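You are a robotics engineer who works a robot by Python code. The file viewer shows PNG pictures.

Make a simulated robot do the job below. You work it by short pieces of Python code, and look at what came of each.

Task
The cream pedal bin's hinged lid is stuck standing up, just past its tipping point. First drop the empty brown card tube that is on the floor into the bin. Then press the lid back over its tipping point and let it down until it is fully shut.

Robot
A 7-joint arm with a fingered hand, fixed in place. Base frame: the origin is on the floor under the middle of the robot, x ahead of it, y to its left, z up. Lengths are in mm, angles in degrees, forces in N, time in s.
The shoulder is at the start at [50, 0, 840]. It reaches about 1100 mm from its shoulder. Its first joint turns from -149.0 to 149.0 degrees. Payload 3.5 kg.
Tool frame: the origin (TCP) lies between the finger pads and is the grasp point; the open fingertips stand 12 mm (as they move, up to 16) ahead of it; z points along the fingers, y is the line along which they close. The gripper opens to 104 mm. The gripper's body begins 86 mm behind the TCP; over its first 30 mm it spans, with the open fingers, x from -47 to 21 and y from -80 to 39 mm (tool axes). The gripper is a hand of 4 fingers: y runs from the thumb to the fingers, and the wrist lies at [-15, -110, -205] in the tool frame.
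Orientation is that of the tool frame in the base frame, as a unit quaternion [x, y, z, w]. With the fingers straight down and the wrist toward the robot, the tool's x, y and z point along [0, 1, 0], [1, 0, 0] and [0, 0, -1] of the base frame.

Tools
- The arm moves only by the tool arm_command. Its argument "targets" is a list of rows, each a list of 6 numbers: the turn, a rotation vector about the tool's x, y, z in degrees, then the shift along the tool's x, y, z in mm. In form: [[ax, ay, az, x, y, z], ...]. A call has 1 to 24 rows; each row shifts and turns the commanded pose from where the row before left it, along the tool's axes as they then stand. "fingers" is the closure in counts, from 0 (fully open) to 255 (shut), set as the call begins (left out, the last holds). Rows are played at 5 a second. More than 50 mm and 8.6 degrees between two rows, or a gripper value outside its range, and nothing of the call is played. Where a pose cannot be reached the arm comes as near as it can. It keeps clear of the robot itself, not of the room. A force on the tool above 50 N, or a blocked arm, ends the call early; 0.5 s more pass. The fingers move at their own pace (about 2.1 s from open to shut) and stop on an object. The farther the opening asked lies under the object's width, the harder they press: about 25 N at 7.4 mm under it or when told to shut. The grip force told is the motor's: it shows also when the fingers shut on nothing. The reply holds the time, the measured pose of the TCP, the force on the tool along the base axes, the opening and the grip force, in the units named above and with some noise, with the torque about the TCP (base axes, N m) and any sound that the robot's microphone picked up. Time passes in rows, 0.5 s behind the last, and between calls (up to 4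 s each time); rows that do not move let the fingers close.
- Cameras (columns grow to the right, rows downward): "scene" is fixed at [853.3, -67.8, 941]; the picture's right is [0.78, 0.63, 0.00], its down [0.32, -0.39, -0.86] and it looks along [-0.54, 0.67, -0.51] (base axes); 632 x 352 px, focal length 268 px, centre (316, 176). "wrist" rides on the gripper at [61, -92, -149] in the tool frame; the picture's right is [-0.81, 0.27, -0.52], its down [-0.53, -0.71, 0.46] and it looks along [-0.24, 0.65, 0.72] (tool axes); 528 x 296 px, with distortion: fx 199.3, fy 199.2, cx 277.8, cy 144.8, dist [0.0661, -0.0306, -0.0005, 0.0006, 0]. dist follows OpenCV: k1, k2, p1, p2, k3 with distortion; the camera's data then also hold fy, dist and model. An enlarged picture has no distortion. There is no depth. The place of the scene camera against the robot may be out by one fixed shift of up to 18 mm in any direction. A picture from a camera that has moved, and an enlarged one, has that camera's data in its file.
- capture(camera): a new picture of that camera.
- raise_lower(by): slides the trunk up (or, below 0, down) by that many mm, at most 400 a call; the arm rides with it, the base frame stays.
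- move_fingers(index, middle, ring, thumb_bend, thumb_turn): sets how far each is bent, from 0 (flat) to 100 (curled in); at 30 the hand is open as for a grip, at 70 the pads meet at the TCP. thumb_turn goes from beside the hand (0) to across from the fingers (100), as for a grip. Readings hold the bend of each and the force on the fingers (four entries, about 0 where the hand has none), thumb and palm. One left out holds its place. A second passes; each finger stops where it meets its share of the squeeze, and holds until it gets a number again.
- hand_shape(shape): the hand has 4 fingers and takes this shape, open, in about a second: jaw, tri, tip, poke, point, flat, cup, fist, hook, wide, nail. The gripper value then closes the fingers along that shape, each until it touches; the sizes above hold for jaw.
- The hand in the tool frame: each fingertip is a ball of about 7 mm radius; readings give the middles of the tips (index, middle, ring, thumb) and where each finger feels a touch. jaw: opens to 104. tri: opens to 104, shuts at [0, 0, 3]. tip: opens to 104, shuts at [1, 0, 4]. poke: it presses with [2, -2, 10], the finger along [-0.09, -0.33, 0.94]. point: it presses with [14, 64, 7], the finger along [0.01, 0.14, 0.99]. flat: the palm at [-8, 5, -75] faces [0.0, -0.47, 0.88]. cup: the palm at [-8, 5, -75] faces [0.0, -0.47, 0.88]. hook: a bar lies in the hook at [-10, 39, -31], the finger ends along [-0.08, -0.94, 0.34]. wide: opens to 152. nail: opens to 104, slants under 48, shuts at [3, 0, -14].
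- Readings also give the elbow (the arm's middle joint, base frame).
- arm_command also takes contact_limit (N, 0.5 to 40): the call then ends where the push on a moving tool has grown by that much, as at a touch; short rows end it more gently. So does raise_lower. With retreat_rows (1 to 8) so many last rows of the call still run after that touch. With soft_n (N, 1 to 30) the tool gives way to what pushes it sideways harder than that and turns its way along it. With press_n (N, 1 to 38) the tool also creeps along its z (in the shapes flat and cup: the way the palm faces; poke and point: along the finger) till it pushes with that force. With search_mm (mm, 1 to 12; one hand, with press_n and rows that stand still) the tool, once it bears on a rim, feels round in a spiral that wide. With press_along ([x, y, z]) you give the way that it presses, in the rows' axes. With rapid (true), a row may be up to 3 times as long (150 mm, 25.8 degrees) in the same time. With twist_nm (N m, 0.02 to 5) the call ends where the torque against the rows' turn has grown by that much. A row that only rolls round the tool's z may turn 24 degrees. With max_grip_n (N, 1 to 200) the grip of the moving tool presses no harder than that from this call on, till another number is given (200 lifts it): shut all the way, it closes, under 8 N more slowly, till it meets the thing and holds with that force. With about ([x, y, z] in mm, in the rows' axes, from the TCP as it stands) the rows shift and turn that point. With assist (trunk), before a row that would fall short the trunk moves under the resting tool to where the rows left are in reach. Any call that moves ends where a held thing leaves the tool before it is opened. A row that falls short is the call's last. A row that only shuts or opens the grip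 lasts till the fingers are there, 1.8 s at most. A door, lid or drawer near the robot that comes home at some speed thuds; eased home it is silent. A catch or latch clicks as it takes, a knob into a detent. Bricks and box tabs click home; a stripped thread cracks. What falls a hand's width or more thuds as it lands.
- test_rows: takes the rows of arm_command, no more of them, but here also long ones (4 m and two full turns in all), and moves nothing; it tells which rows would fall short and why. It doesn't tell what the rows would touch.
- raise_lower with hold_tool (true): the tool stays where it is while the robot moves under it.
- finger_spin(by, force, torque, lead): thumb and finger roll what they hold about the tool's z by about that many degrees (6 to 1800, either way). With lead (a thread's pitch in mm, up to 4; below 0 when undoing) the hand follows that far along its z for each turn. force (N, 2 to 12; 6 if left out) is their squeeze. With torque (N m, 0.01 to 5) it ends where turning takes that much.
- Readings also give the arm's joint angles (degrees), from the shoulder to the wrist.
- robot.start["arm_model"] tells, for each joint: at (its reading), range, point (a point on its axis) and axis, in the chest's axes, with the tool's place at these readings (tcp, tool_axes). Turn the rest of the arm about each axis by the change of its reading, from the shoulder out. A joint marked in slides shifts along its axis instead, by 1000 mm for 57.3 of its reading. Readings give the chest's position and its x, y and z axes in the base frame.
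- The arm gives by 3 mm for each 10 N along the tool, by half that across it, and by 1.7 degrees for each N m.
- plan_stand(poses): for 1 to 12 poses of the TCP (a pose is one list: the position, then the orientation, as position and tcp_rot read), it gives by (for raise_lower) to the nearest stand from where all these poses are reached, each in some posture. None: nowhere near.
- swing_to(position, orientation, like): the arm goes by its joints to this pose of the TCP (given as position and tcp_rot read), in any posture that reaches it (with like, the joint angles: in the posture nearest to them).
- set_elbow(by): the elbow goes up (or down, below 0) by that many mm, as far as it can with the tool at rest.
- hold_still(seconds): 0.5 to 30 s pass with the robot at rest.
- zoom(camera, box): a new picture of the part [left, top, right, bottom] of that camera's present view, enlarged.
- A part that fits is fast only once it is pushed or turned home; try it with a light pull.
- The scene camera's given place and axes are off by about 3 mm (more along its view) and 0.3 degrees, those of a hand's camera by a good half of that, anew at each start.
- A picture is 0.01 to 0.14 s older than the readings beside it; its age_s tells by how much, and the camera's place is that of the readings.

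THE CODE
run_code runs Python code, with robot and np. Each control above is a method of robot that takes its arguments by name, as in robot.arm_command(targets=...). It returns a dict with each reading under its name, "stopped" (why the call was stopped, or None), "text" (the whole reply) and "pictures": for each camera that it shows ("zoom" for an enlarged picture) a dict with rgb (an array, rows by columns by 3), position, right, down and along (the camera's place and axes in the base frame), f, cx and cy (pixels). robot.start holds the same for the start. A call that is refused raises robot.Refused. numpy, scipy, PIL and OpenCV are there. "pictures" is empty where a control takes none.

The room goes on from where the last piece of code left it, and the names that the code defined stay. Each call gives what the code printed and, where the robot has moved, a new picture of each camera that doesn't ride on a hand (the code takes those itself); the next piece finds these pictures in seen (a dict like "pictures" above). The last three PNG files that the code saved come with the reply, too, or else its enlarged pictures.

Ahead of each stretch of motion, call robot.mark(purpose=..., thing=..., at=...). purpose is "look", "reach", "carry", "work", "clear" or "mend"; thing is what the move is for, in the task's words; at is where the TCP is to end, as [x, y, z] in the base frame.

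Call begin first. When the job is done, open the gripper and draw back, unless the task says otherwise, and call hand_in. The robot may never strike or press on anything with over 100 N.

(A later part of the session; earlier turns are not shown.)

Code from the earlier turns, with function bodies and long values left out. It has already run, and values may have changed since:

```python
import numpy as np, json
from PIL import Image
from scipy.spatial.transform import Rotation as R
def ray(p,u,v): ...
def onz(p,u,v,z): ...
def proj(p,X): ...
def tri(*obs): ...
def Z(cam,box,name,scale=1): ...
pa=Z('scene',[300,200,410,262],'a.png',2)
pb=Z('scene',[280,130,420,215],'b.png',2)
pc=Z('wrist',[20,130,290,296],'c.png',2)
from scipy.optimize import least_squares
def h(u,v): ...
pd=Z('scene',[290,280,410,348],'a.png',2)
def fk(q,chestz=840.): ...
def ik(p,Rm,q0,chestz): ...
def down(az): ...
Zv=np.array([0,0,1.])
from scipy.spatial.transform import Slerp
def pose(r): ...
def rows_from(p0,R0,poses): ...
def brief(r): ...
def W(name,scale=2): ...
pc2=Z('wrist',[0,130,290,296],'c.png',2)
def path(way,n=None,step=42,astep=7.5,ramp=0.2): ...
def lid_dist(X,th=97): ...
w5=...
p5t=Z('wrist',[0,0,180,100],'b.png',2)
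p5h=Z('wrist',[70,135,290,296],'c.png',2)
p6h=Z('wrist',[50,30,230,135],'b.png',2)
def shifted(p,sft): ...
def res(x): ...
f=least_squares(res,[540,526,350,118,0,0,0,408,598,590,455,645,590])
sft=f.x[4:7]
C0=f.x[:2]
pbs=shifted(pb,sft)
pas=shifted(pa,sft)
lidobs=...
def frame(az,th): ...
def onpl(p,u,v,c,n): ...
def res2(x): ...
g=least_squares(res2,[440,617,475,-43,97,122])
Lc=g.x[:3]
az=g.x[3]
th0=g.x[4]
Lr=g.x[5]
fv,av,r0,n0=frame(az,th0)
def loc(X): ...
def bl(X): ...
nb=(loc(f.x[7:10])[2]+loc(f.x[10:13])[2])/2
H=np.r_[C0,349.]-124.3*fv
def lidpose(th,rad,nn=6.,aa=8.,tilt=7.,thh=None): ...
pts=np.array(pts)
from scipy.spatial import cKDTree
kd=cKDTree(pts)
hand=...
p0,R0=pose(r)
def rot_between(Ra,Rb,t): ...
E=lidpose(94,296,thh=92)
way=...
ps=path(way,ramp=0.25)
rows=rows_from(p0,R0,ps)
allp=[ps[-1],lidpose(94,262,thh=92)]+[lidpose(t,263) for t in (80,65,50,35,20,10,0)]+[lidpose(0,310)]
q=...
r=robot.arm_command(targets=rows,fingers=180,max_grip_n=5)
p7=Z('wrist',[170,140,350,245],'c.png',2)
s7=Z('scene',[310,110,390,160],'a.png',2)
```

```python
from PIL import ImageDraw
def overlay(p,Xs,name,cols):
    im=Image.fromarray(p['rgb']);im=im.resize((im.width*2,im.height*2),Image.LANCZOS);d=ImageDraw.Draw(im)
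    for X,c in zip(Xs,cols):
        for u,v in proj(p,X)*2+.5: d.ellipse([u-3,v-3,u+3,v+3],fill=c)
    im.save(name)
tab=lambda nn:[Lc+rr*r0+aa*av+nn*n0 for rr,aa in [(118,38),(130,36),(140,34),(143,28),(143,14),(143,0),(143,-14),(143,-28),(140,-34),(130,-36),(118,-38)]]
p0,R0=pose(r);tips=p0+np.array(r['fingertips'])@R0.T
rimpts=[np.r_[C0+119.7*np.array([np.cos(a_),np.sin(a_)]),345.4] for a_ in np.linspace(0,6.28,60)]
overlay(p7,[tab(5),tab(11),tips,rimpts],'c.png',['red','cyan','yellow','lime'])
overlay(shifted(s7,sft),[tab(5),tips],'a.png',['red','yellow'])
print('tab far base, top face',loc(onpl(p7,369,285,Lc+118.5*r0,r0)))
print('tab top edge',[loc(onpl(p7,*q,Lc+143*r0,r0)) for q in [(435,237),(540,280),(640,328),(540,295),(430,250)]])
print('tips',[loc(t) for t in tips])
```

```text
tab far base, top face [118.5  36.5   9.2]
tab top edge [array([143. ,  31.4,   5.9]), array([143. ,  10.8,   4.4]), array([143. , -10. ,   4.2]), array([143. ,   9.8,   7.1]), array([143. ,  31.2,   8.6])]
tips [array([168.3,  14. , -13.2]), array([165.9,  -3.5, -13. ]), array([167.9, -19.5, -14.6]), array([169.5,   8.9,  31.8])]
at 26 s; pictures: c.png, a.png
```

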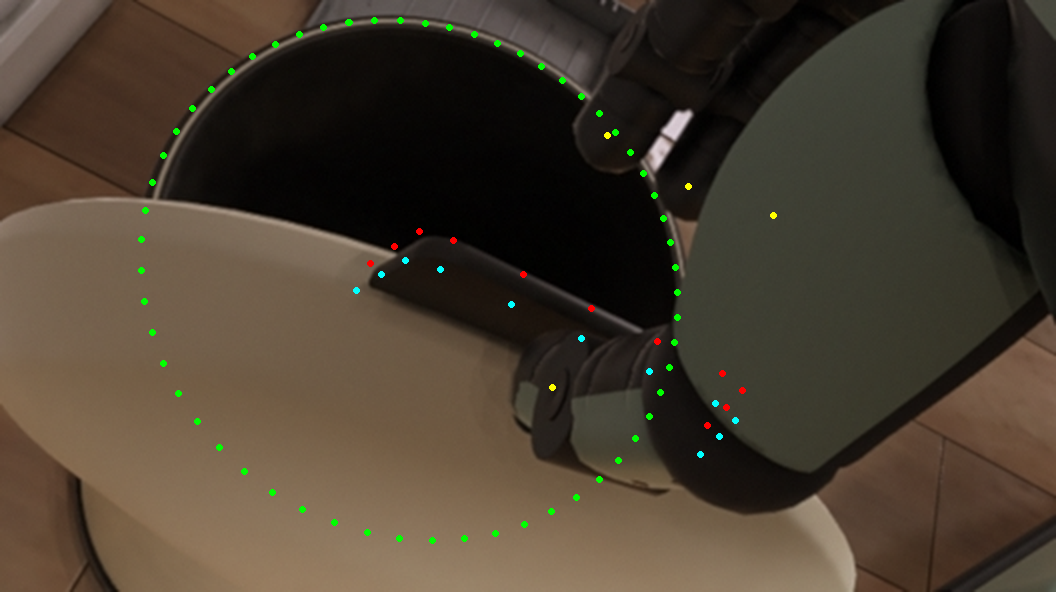

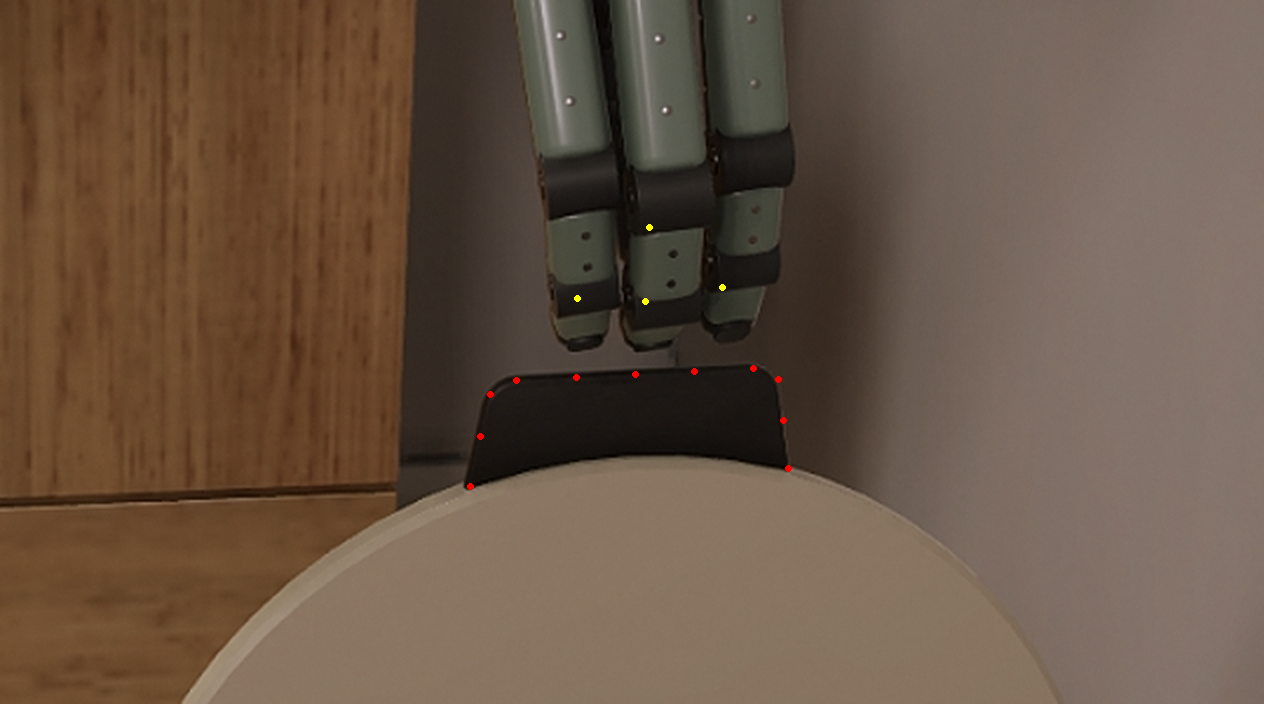

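```python
def lidcoord(r):
    p,Rm=pose(r);d=p-H;fz=np.array([d@fv,d[2]]);rad=np.linalg.norm(fz)
    return dict(th=round(np.degrees(np.arctan2(fz[1],fz[0])-np.arcsin(4.8/rad)),1),rad=round(rad,1),a=round(d@av,1))
p0,R0=pose(r)
Gl=lidpose(94,262.5,nn=4.8,thh=92.5)
ps=path([(p0,R0),Gl],n=4,ramp=0.4)
r=robot.arm_command(targets=rows_from(p0,R0,ps),contact_limit=4);brief(r);print(lidcoord(r))
p8=Z('wrist',[170,140,350,245],'c.png',2);s8=Z('scene',[310,115,390,165],'a.png',2)
```

```text
stopped None
clock 27.8
position [439.7, 634.0, 609.3]
tcp_rot [0.914, 0.4, 0.064, -0.006]
force [-0.5, 0.1, -0.3]
opening 31.7
grasp_force 0.2
finger forces [0.0, 0.0, 0.0, 0.0, 0.1, 0.0]
fingertips [[6.4, 22.2, 3.6], [-11.3, 22.3, 3.9], [-26.9, 23.9, -0.1], [0.9, -22.7, 3.1]]
joint angles [-68.0, 97.6, 10.3, 9.4, -40.0, -103.6, 105.5]
chest position [-1.0, 0.5, 709.8]
{'th': np.float64(94.0), 'rad': np.float64(261.3), 'a': np.float64(8.7)}
at 28 s; pictures: scene, c.png, a.png
```

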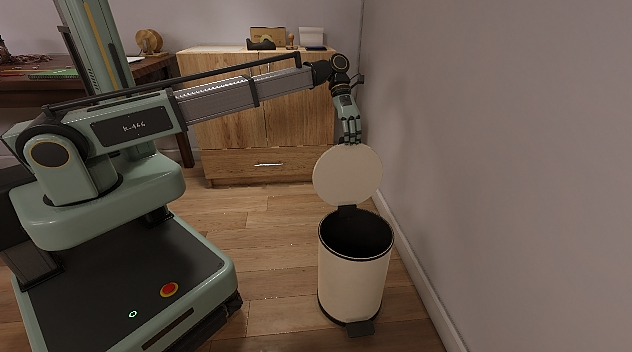

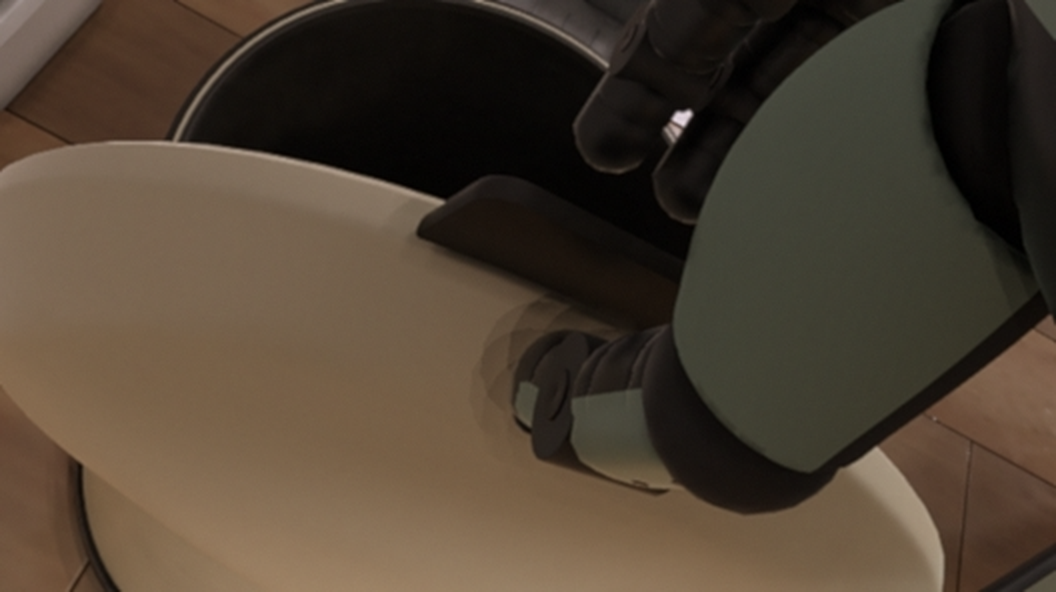

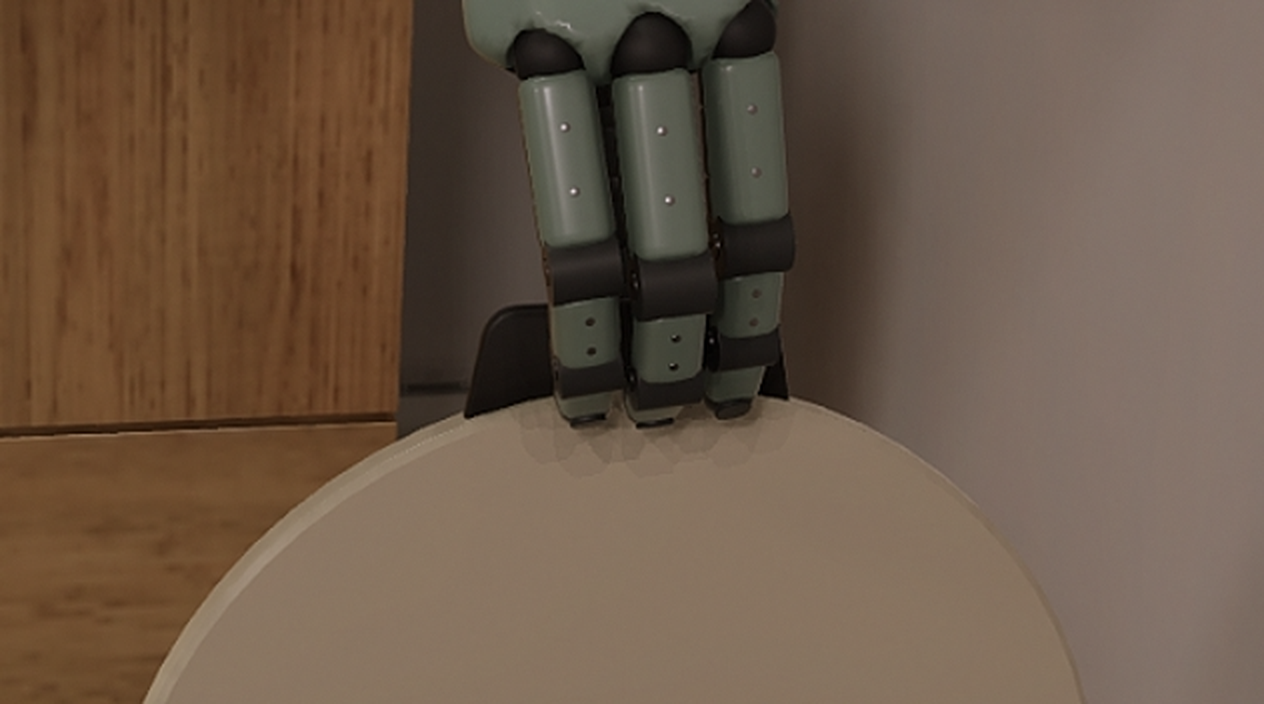

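```python
p0,R0=pose(r)
ths=[93.3,91.5,88.5,85,81.5,78]
ps=[lidpose(t,262.5,nn=4.8,thh=t-1.5*(t-78)/16) for t in ths]
robot.mark(purpose='work',thing="bin's hinged lid",at=ps[-1][0].round(0).tolist())
r=robot.arm_command(targets=rows_from(p0,R0,ps),fingers=224,contact_limit=4);print(r['text']);print(lidcoord(r))
p9=Z('wrist',[170,140,350,245],'c.png',2);s9=Z('scene',[280,110,430,260],'a.png',2)
```

```text
clock: 31.4
position: [492.8, 584.6, 607.9]
tcp_rot: [0.914, 0.388, 0.014, -0.119]
force: [0.0, 0.1, 0.6]
wrist_torque: [0.0, 0.02, -0.03]
opening: 11.8
grasp_force: 0.1
shape: jaw
bend: [66.0, 66.0, 65.0, 66.0, 100.0]
finger forces: [0.0, 0.0, 0.0, 0.0, 0.1, 0.0]
fingertips: [[5.8, 12.9, 3.9], [-11.5, 12.5, 4.1], [-27.5, 14.5, 1.0], [-0.1, -15.1, 2.7]]
joint angles: [-58.4, 99.6, 9.4, 8.5, -26.0, -98.1, 100.5]
elbow: [365.9, 514.5, 810.6]
joints allow a turn about the tool's z of: [30.0, -220.0]
trunk travel left (down, up): [-195.0, 515.0]
chest position: [-0.9, 0.4, 709.8]
chest axes: [[1.0, 0.0, 0.0006], [0.0, 1.0, -0.0013], [-0.0006, 0.0013, 1.0]]
{'th': np.float64(78.2), 'rad': np.float64(263.6), 'a': np.float64(9.0)}
at 31 s; pictures: scene, c.png, a.png
```

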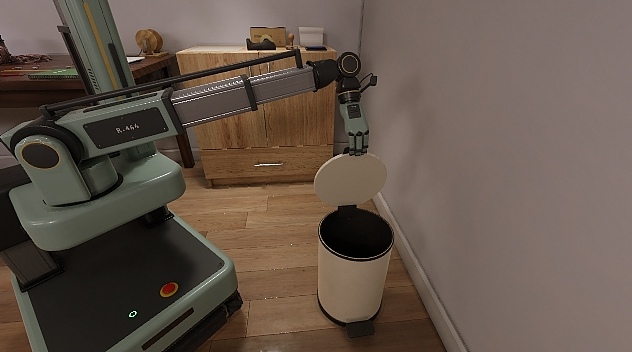

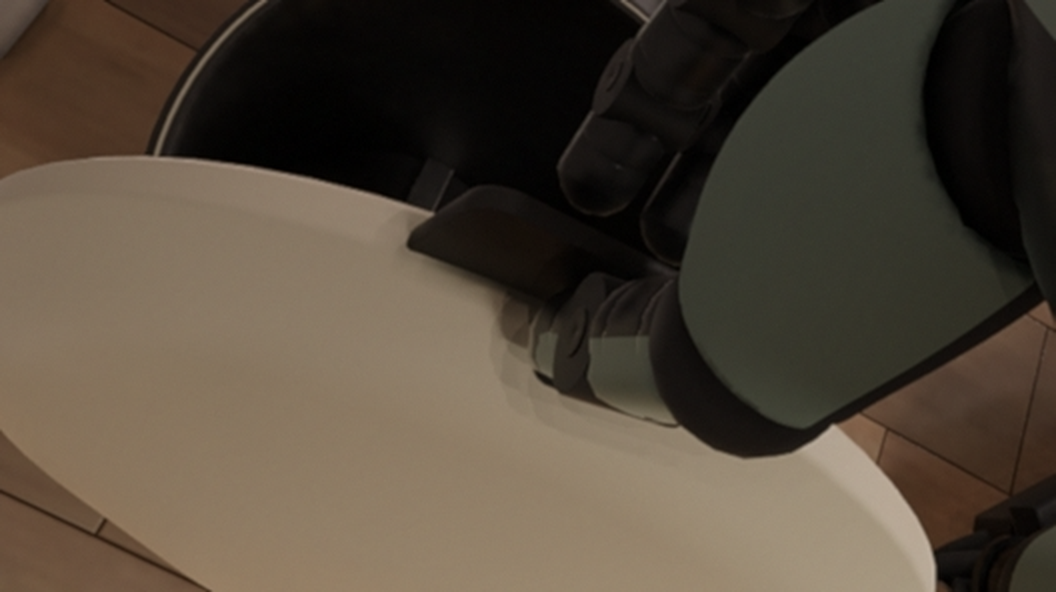

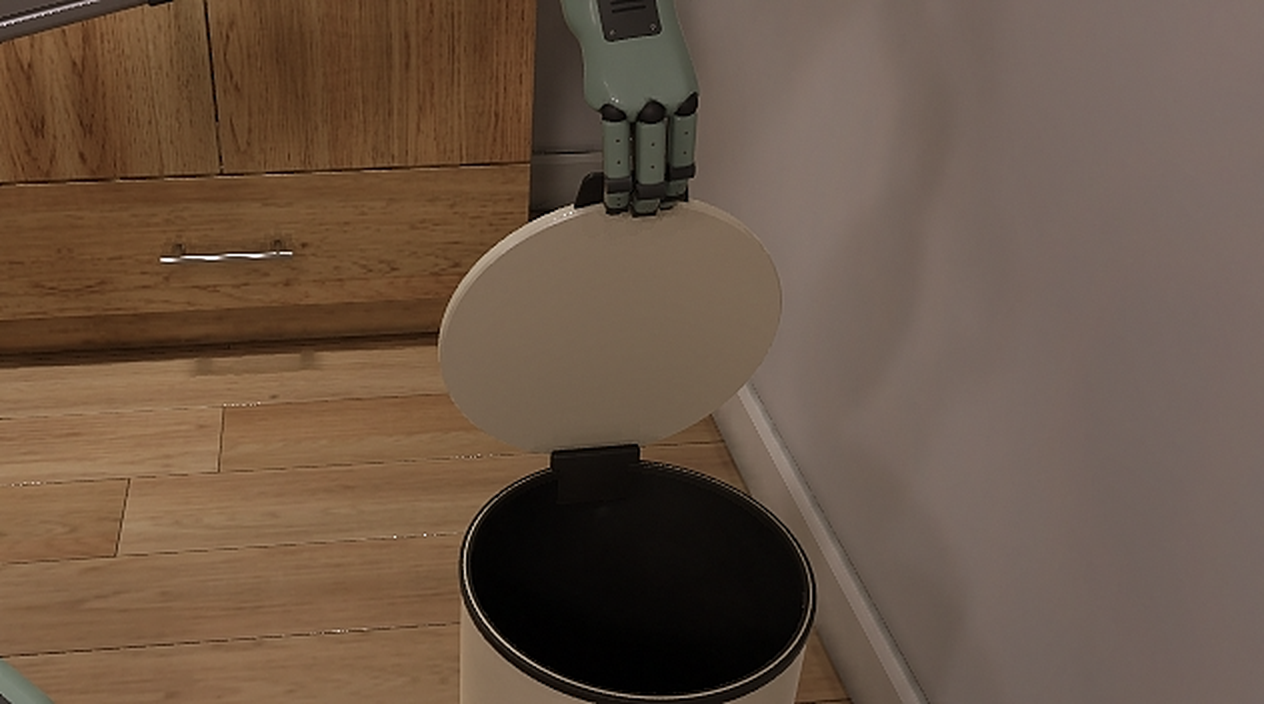

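```python
p0,R0=pose(r)
n=19;t=(np.arange(n)+.5)/n;v=np.minimum(1,np.minimum(t/0.2,(1-t)/0.3));ths=78+(7-78)*np.cumsum(v)/v.sum()
ps=[lidpose(x,262.5+1.0*(78-x)/71,nn=4.8) for x in ths]
rows=rows_from(p0,R0,ps)
robot.mark(purpose='work',thing="bin's hinged lid",at=lidpose(0,264,nn=4.8)[0].round(0).tolist())
r=robot.arm_command(targets=rows);print(r['text']);print(lidcoord(r))
p10=Z('wrist',[170,140,350,245],'c.png',2);s10=Z('scene',[300,190,420,290],'a.png',2);w10=W('w10.png')
```

```text
clock: 35.7
position: [647.3, 437.7, 384.9]
tcp_rot: [0.702, 0.261, -0.22, -0.625]
force: [-0.6, -0.5, -1.6]
wrist_torque: [-0.01, 0.01, 0.0]
opening: 12.3
grasp_force: 0.0
shape: jaw
bend: [65.0, 65.0, 65.0, 66.0, 100.0]
finger forces: [0.4, 0.4, 0.0, 0.0, 0.0, 0.1]
fingertips: [[5.5, 13.8, 3.9], [-10.8, 14.2, 4.0], [-27.5, 14.5, 1.0], [-0.1, -15.1, 2.7]]
touch: [[5.5, 6.3, 4.7], [-11.0, 6.7, 4.0], -, -]
joint angles: [-21.7, 76.0, 11.4, 10.5, 43.4, -92.2, 66.5]
elbow: [665.2, 245.6, 543.3]
joints allow a turn about the tool's z of: [40.0, -130.0]
trunk travel left (down, up): [-195.0, 515.0]
chest position: [-0.6, 0.1, 709.7]
chest axes: [[1.0, 0.0, 0.0001], [0.0, 1.0, -0.0009], [-0.0001, 0.0009, 1.0]]
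{'th': np.float64(6.7), 'rad': np.float64(265.0), 'a': np.float64(7.5)}
at 36 s; pictures: scene, c.png, a.png, w10.png
```

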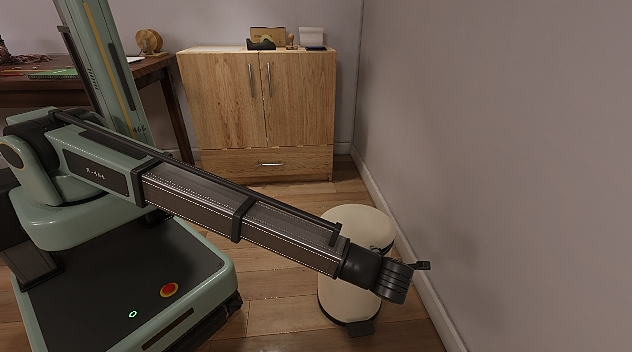

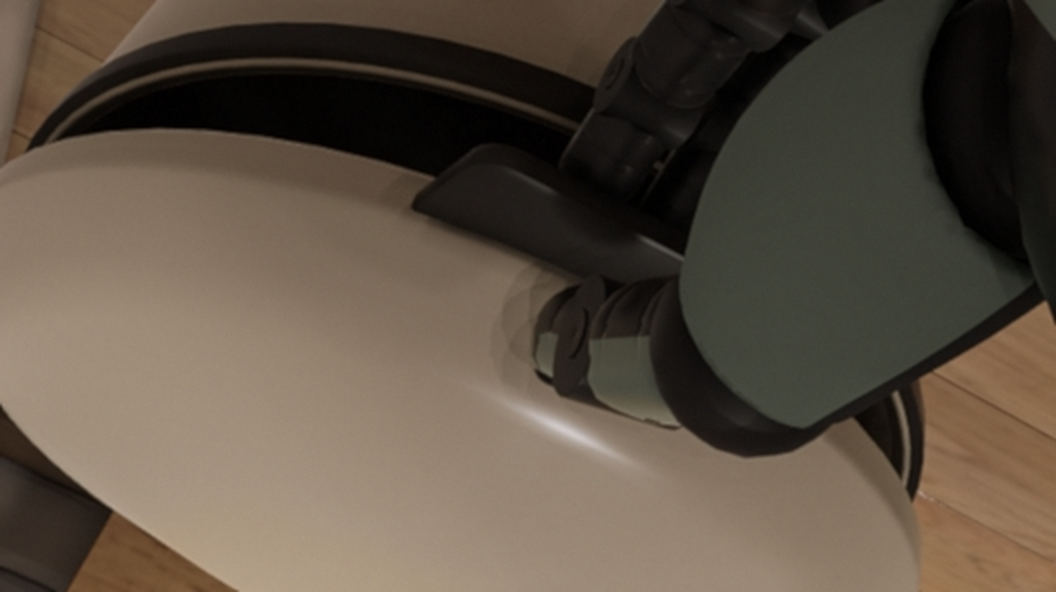

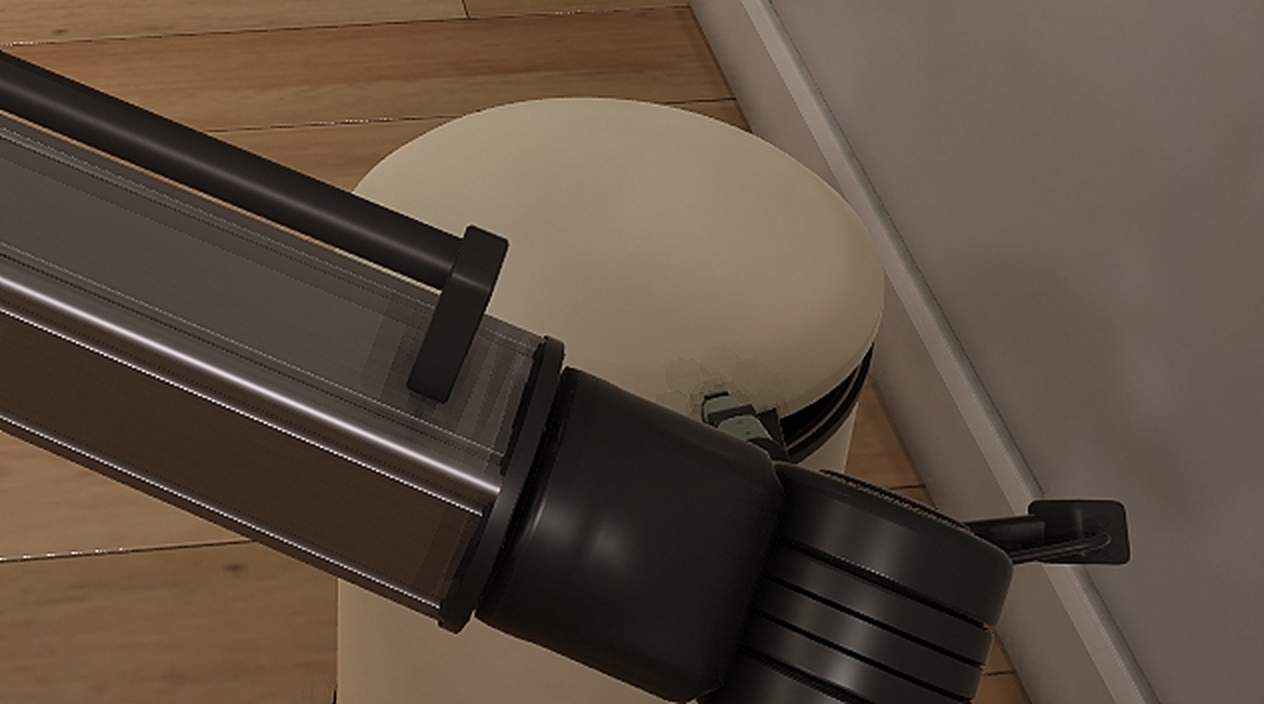

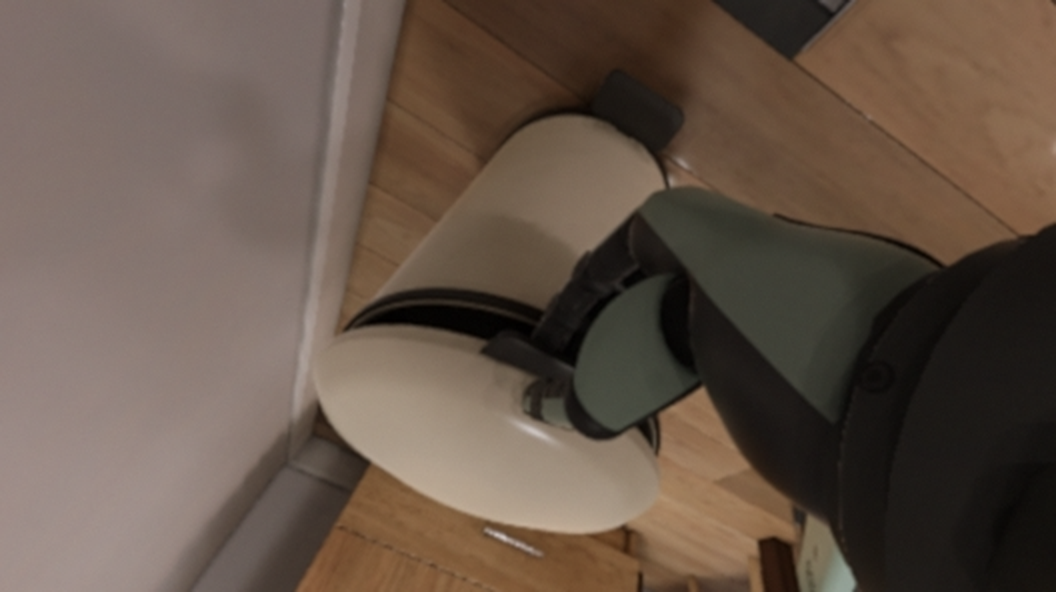

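```python
for p,q in ((p8,(417,233)),(p9,(408,245)),(p10,(412,206))):
    X=onpl(p,*q,H+36.8*av,av);d=X-H;print('tab corner rad',np.hypot(d@fv,d[2]).round(1),np.degrees(np.arctan2(d[2],d@fv)).round(1))
print('rim',[np.linalg.norm(onz(p10,*h(*q),345.4)[:2]-C0).round(1) for q in [(100,100),(200,68),(300,64),(450,85),(570,125),(905,440)]])
p0,R0=pose(r)
ps=[lidpose(x,264.5,nn=4.8) for x in (5.8,4.4,3.0,1.9,1.0,0.3,-0.2)]
r=robot.arm_command(targets=rows_from(p0,R0,ps),contact_limit=3);print(r['text']);print(lidcoord(r))
p11=Z('wrist',[150,120,350,245],'c.png',2)
```

```text
tab corner rad 260.0 97.5
tab corner rad 227.4 78.5
tab corner rad 232.2 5.7
rim [np.float64(117.3), np.float64(117.4), np.float64(117.3), np.float64(117.9), np.float64(117.9), np.float64(120.0)]
clock: 37.7
position: [648.2, 437.5, 352.8]
tcp_rot: [-0.664, -0.241, 0.241, 0.666]
force: [-0.4, -0.7, 0.9]
wrist_torque: [-0.04, 0.0, -0.01]
opening: 11.1
grasp_force: 0.0
shape: jaw
bend: [64.0, 65.0, 65.0, 66.0, 100.0]
finger forces: [0.0, 0.0, 0.1, 0.0, 0.1, 0.0]
fingertips: [[5.5, 13.8, 3.9], [-10.7, 13.2, 3.2], [-27.5, 14.5, 1.0], [-0.1, -15.1, 2.7]]
joint angles: [-20.5, 72.2, 12.0, 11.2, 49.2, -94.0, 64.2]
elbow: [678.0, 235.6, 495.3]
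joints allow a turn about the tool's z of: [30.0, -130.0]
trunk travel left (down, up): [-195.0, 515.0]
chest position: [-0.6, 0.1, 709.8]
chest axes: [[1.0, 0.0, 0.0001], [0.0, 1.0, -0.0009], [-0.0001, 0.0009, 1.0]]
heard: thud
{'th': np.float64(-0.2), 'rad': np.float64(263.4), 'a': np.float64(8.0)}
at 38 s; pictures: scene, c.png
```

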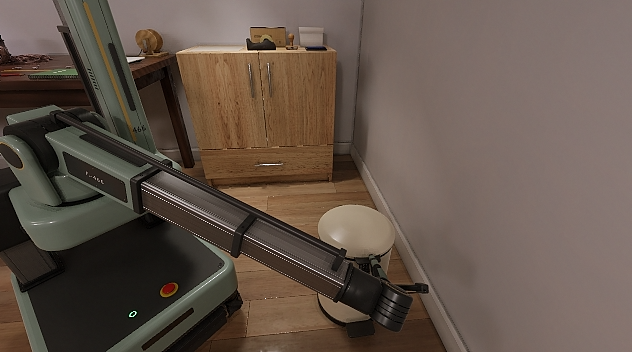

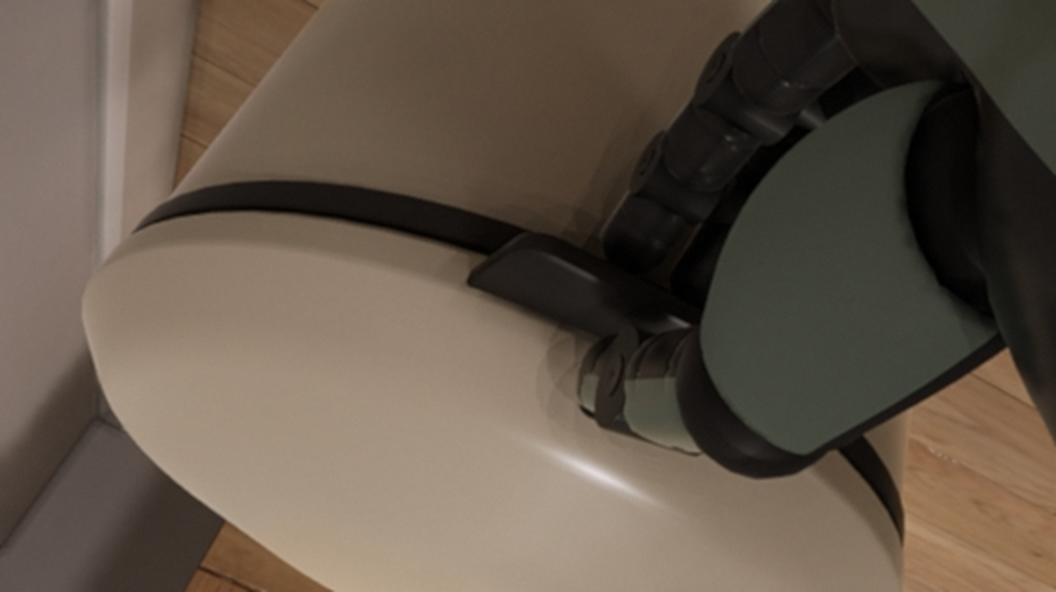

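```python
p0,R0=pose(r)
Rend=lidpose(12,264)[1]
E2=p0+85*fv-35*av+110*Zv
way=[(p0,R0),(p0+40*fv+3*Zv,R0),(E2,Rend)]
ps=path(way,n=9,ramp=0.3);rows=rows_from(p0,R0,ps)
t=robot.test_rows(targets=rows)['text'];print(t)
print(np.round([bl(p) for p,_ in ps]))
if 'every row is in reach' in t:
    robot.mark(purpose='clear',thing="bin's hinged lid",at=E2.round(0).tolist())
    r=robot.arm_command(targets=rows,fingers=0);print(r['text'])
    w12=W('w12.png');p12=Z('wrist',[130,130,330,260],'c.png',2);s12=Z('scene',[295,190,425,345],'a.png',2)
```

```text
every row is in reach
fingertips at the last pose, as now bent (base frame): [[691.0, 358.0, 448.0], [677.0, 348.0, 448.0], [667.0, 335.0, 448.0], [682.0, 358.0, 476.0]]
[[144.   8. 353.]
 [158.  10. 353.]
 [182.   6. 357.]
 [198.  -5. 373.]
 [209. -13. 396.]
 [216. -19. 420.]
 [221. -24. 444.]
 [223. -26. 458.]
 [224. -27. 463.]]
clock: 40.5
position: [686.4, 353.3, 462.4]
tcp_rot: [0.725, 0.271, -0.207, -0.598]
force: [1.0, 0.8, 0.6]
wrist_torque: [-0.06, 0.03, -0.02]
opening: 97.0
grasp_force: 0.1
shape: jaw
bend: [31.0, 30.0, 30.0, 34.0, 98.0]
finger forces: [0.1, 0.0, 0.1, 0.0, 0.0, 0.0]
fingertips: [[6.2, 58.0, 4.1], [-11.3, 59.3, 3.5], [-27.7, 59.5, 0.6], [0.3, -59.0, 2.2]]
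joint angles: [-15.5, 82.7, 11.0, 10.2, 38.3, -99.1, 65.9]
elbow: [690.8, 177.6, 624.7]
joints allow a turn about the tool's z of: [20.0, -130.0]
trunk travel left (down, up): [-195.0, 515.0]
chest position: [-0.6, 0.0, 709.8]
chest axes: [[1.0, 0.0, 0.0001], [0.0, 1.0, -0.0007], [-0.0001, 0.0007, 1.0]]
at 41 s; pictures: scene, w12.png, c.png, a.png
```

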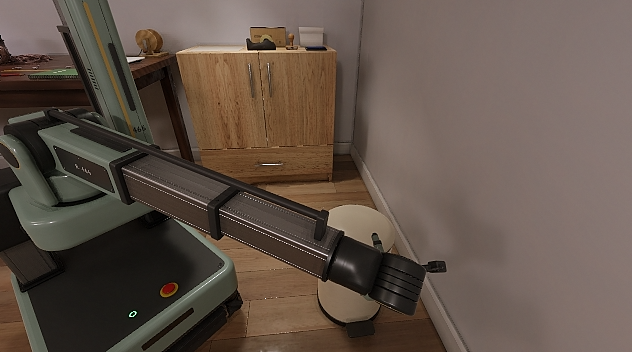

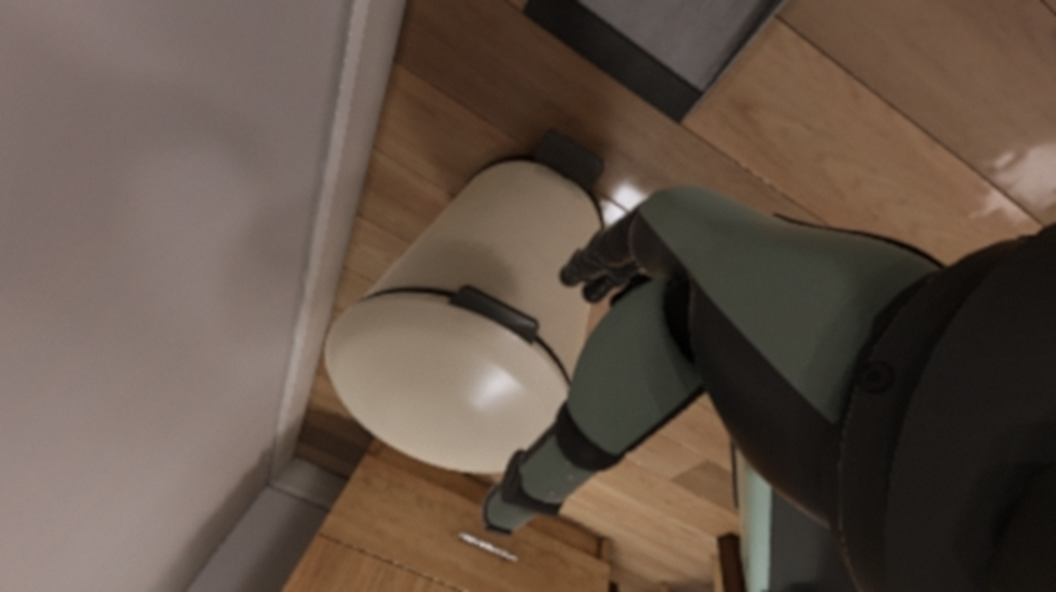

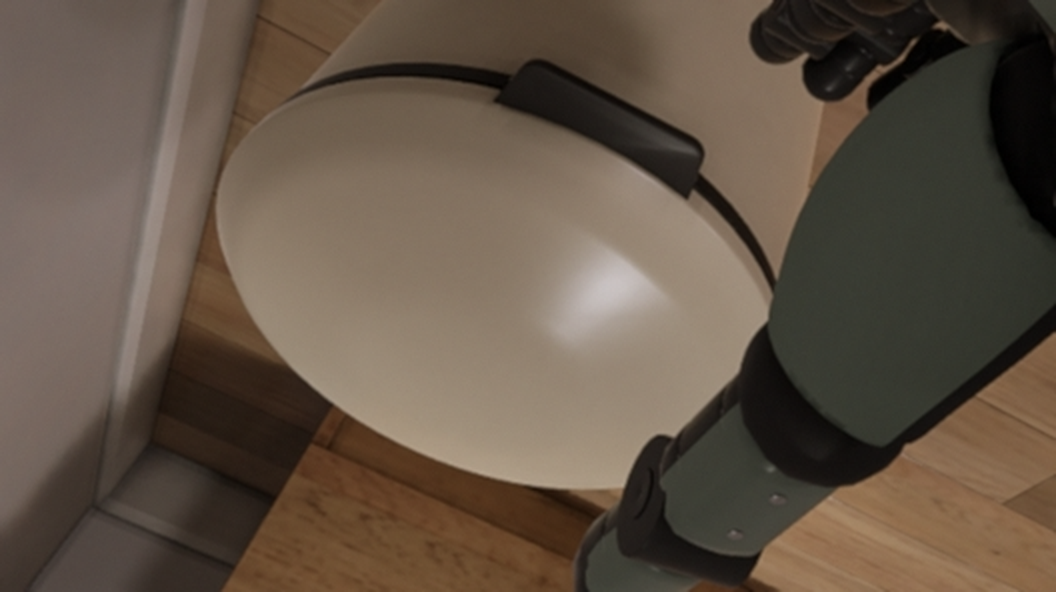

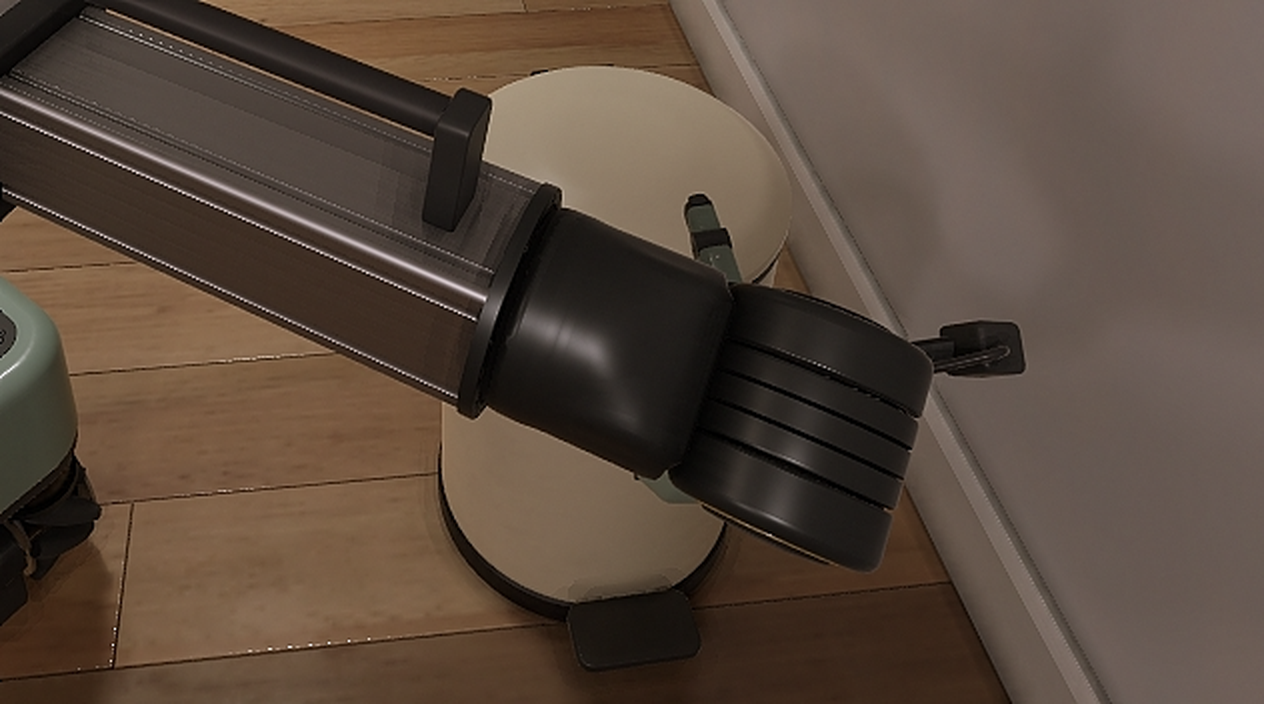

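```python
X,e=tri((p12,*h(496,101)),(p11,*h(468,283)));print('tab far base top corner',bl(X),e)
a1=ray(p12,*h(496,101));a2=ray(p12,*h(688,197))
g=least_squares(lambda z:np.linalg.norm(onz(p12,*h(496,101),z[0])-onz(p12,*h(688,197),z[0]))-75.5,[355]);print('z from tab width',g.x,bl(onz(p12,*h(496,101),g.x[0])),bl(onz(p12,*h(688,197),g.x[0])))
pd2=Z('scene',[290,280,410,348],'a.png',2)
print('pedal corner before/after',onz(pd,*h(645,600),15).round(0))
Image.fromarray(np.vstack([pd['rgb'],pd2['rgb']])).save('a.png')
```

```text
tab far base top corner [117.5  37.3 354.7] [0.7752119895924013, 0.7752119895924345]
z from tab width [354.92189932] [118.2  36.6 354.9] [119.2 -38.9 354.9]
pedal corner before/after [631. 396.  15.]
at 43 s; pictures: a.png
```

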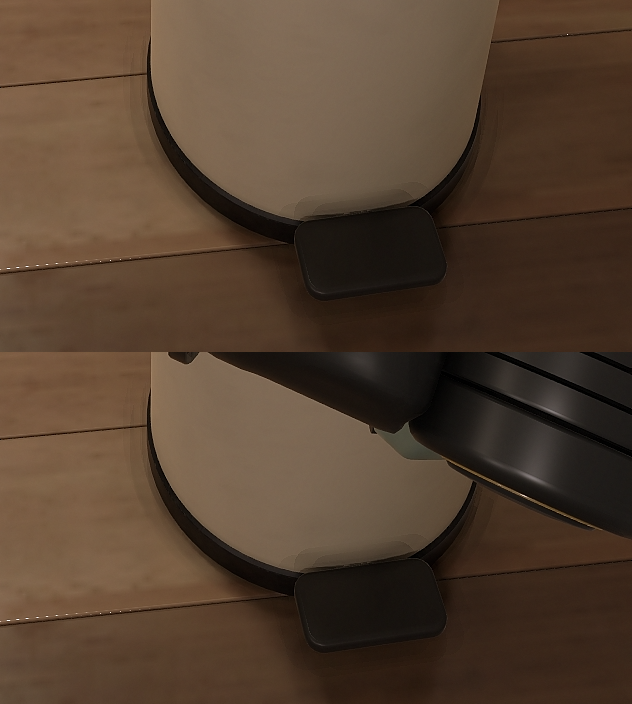

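Request:
hand_in()

```text
Handed in.
```

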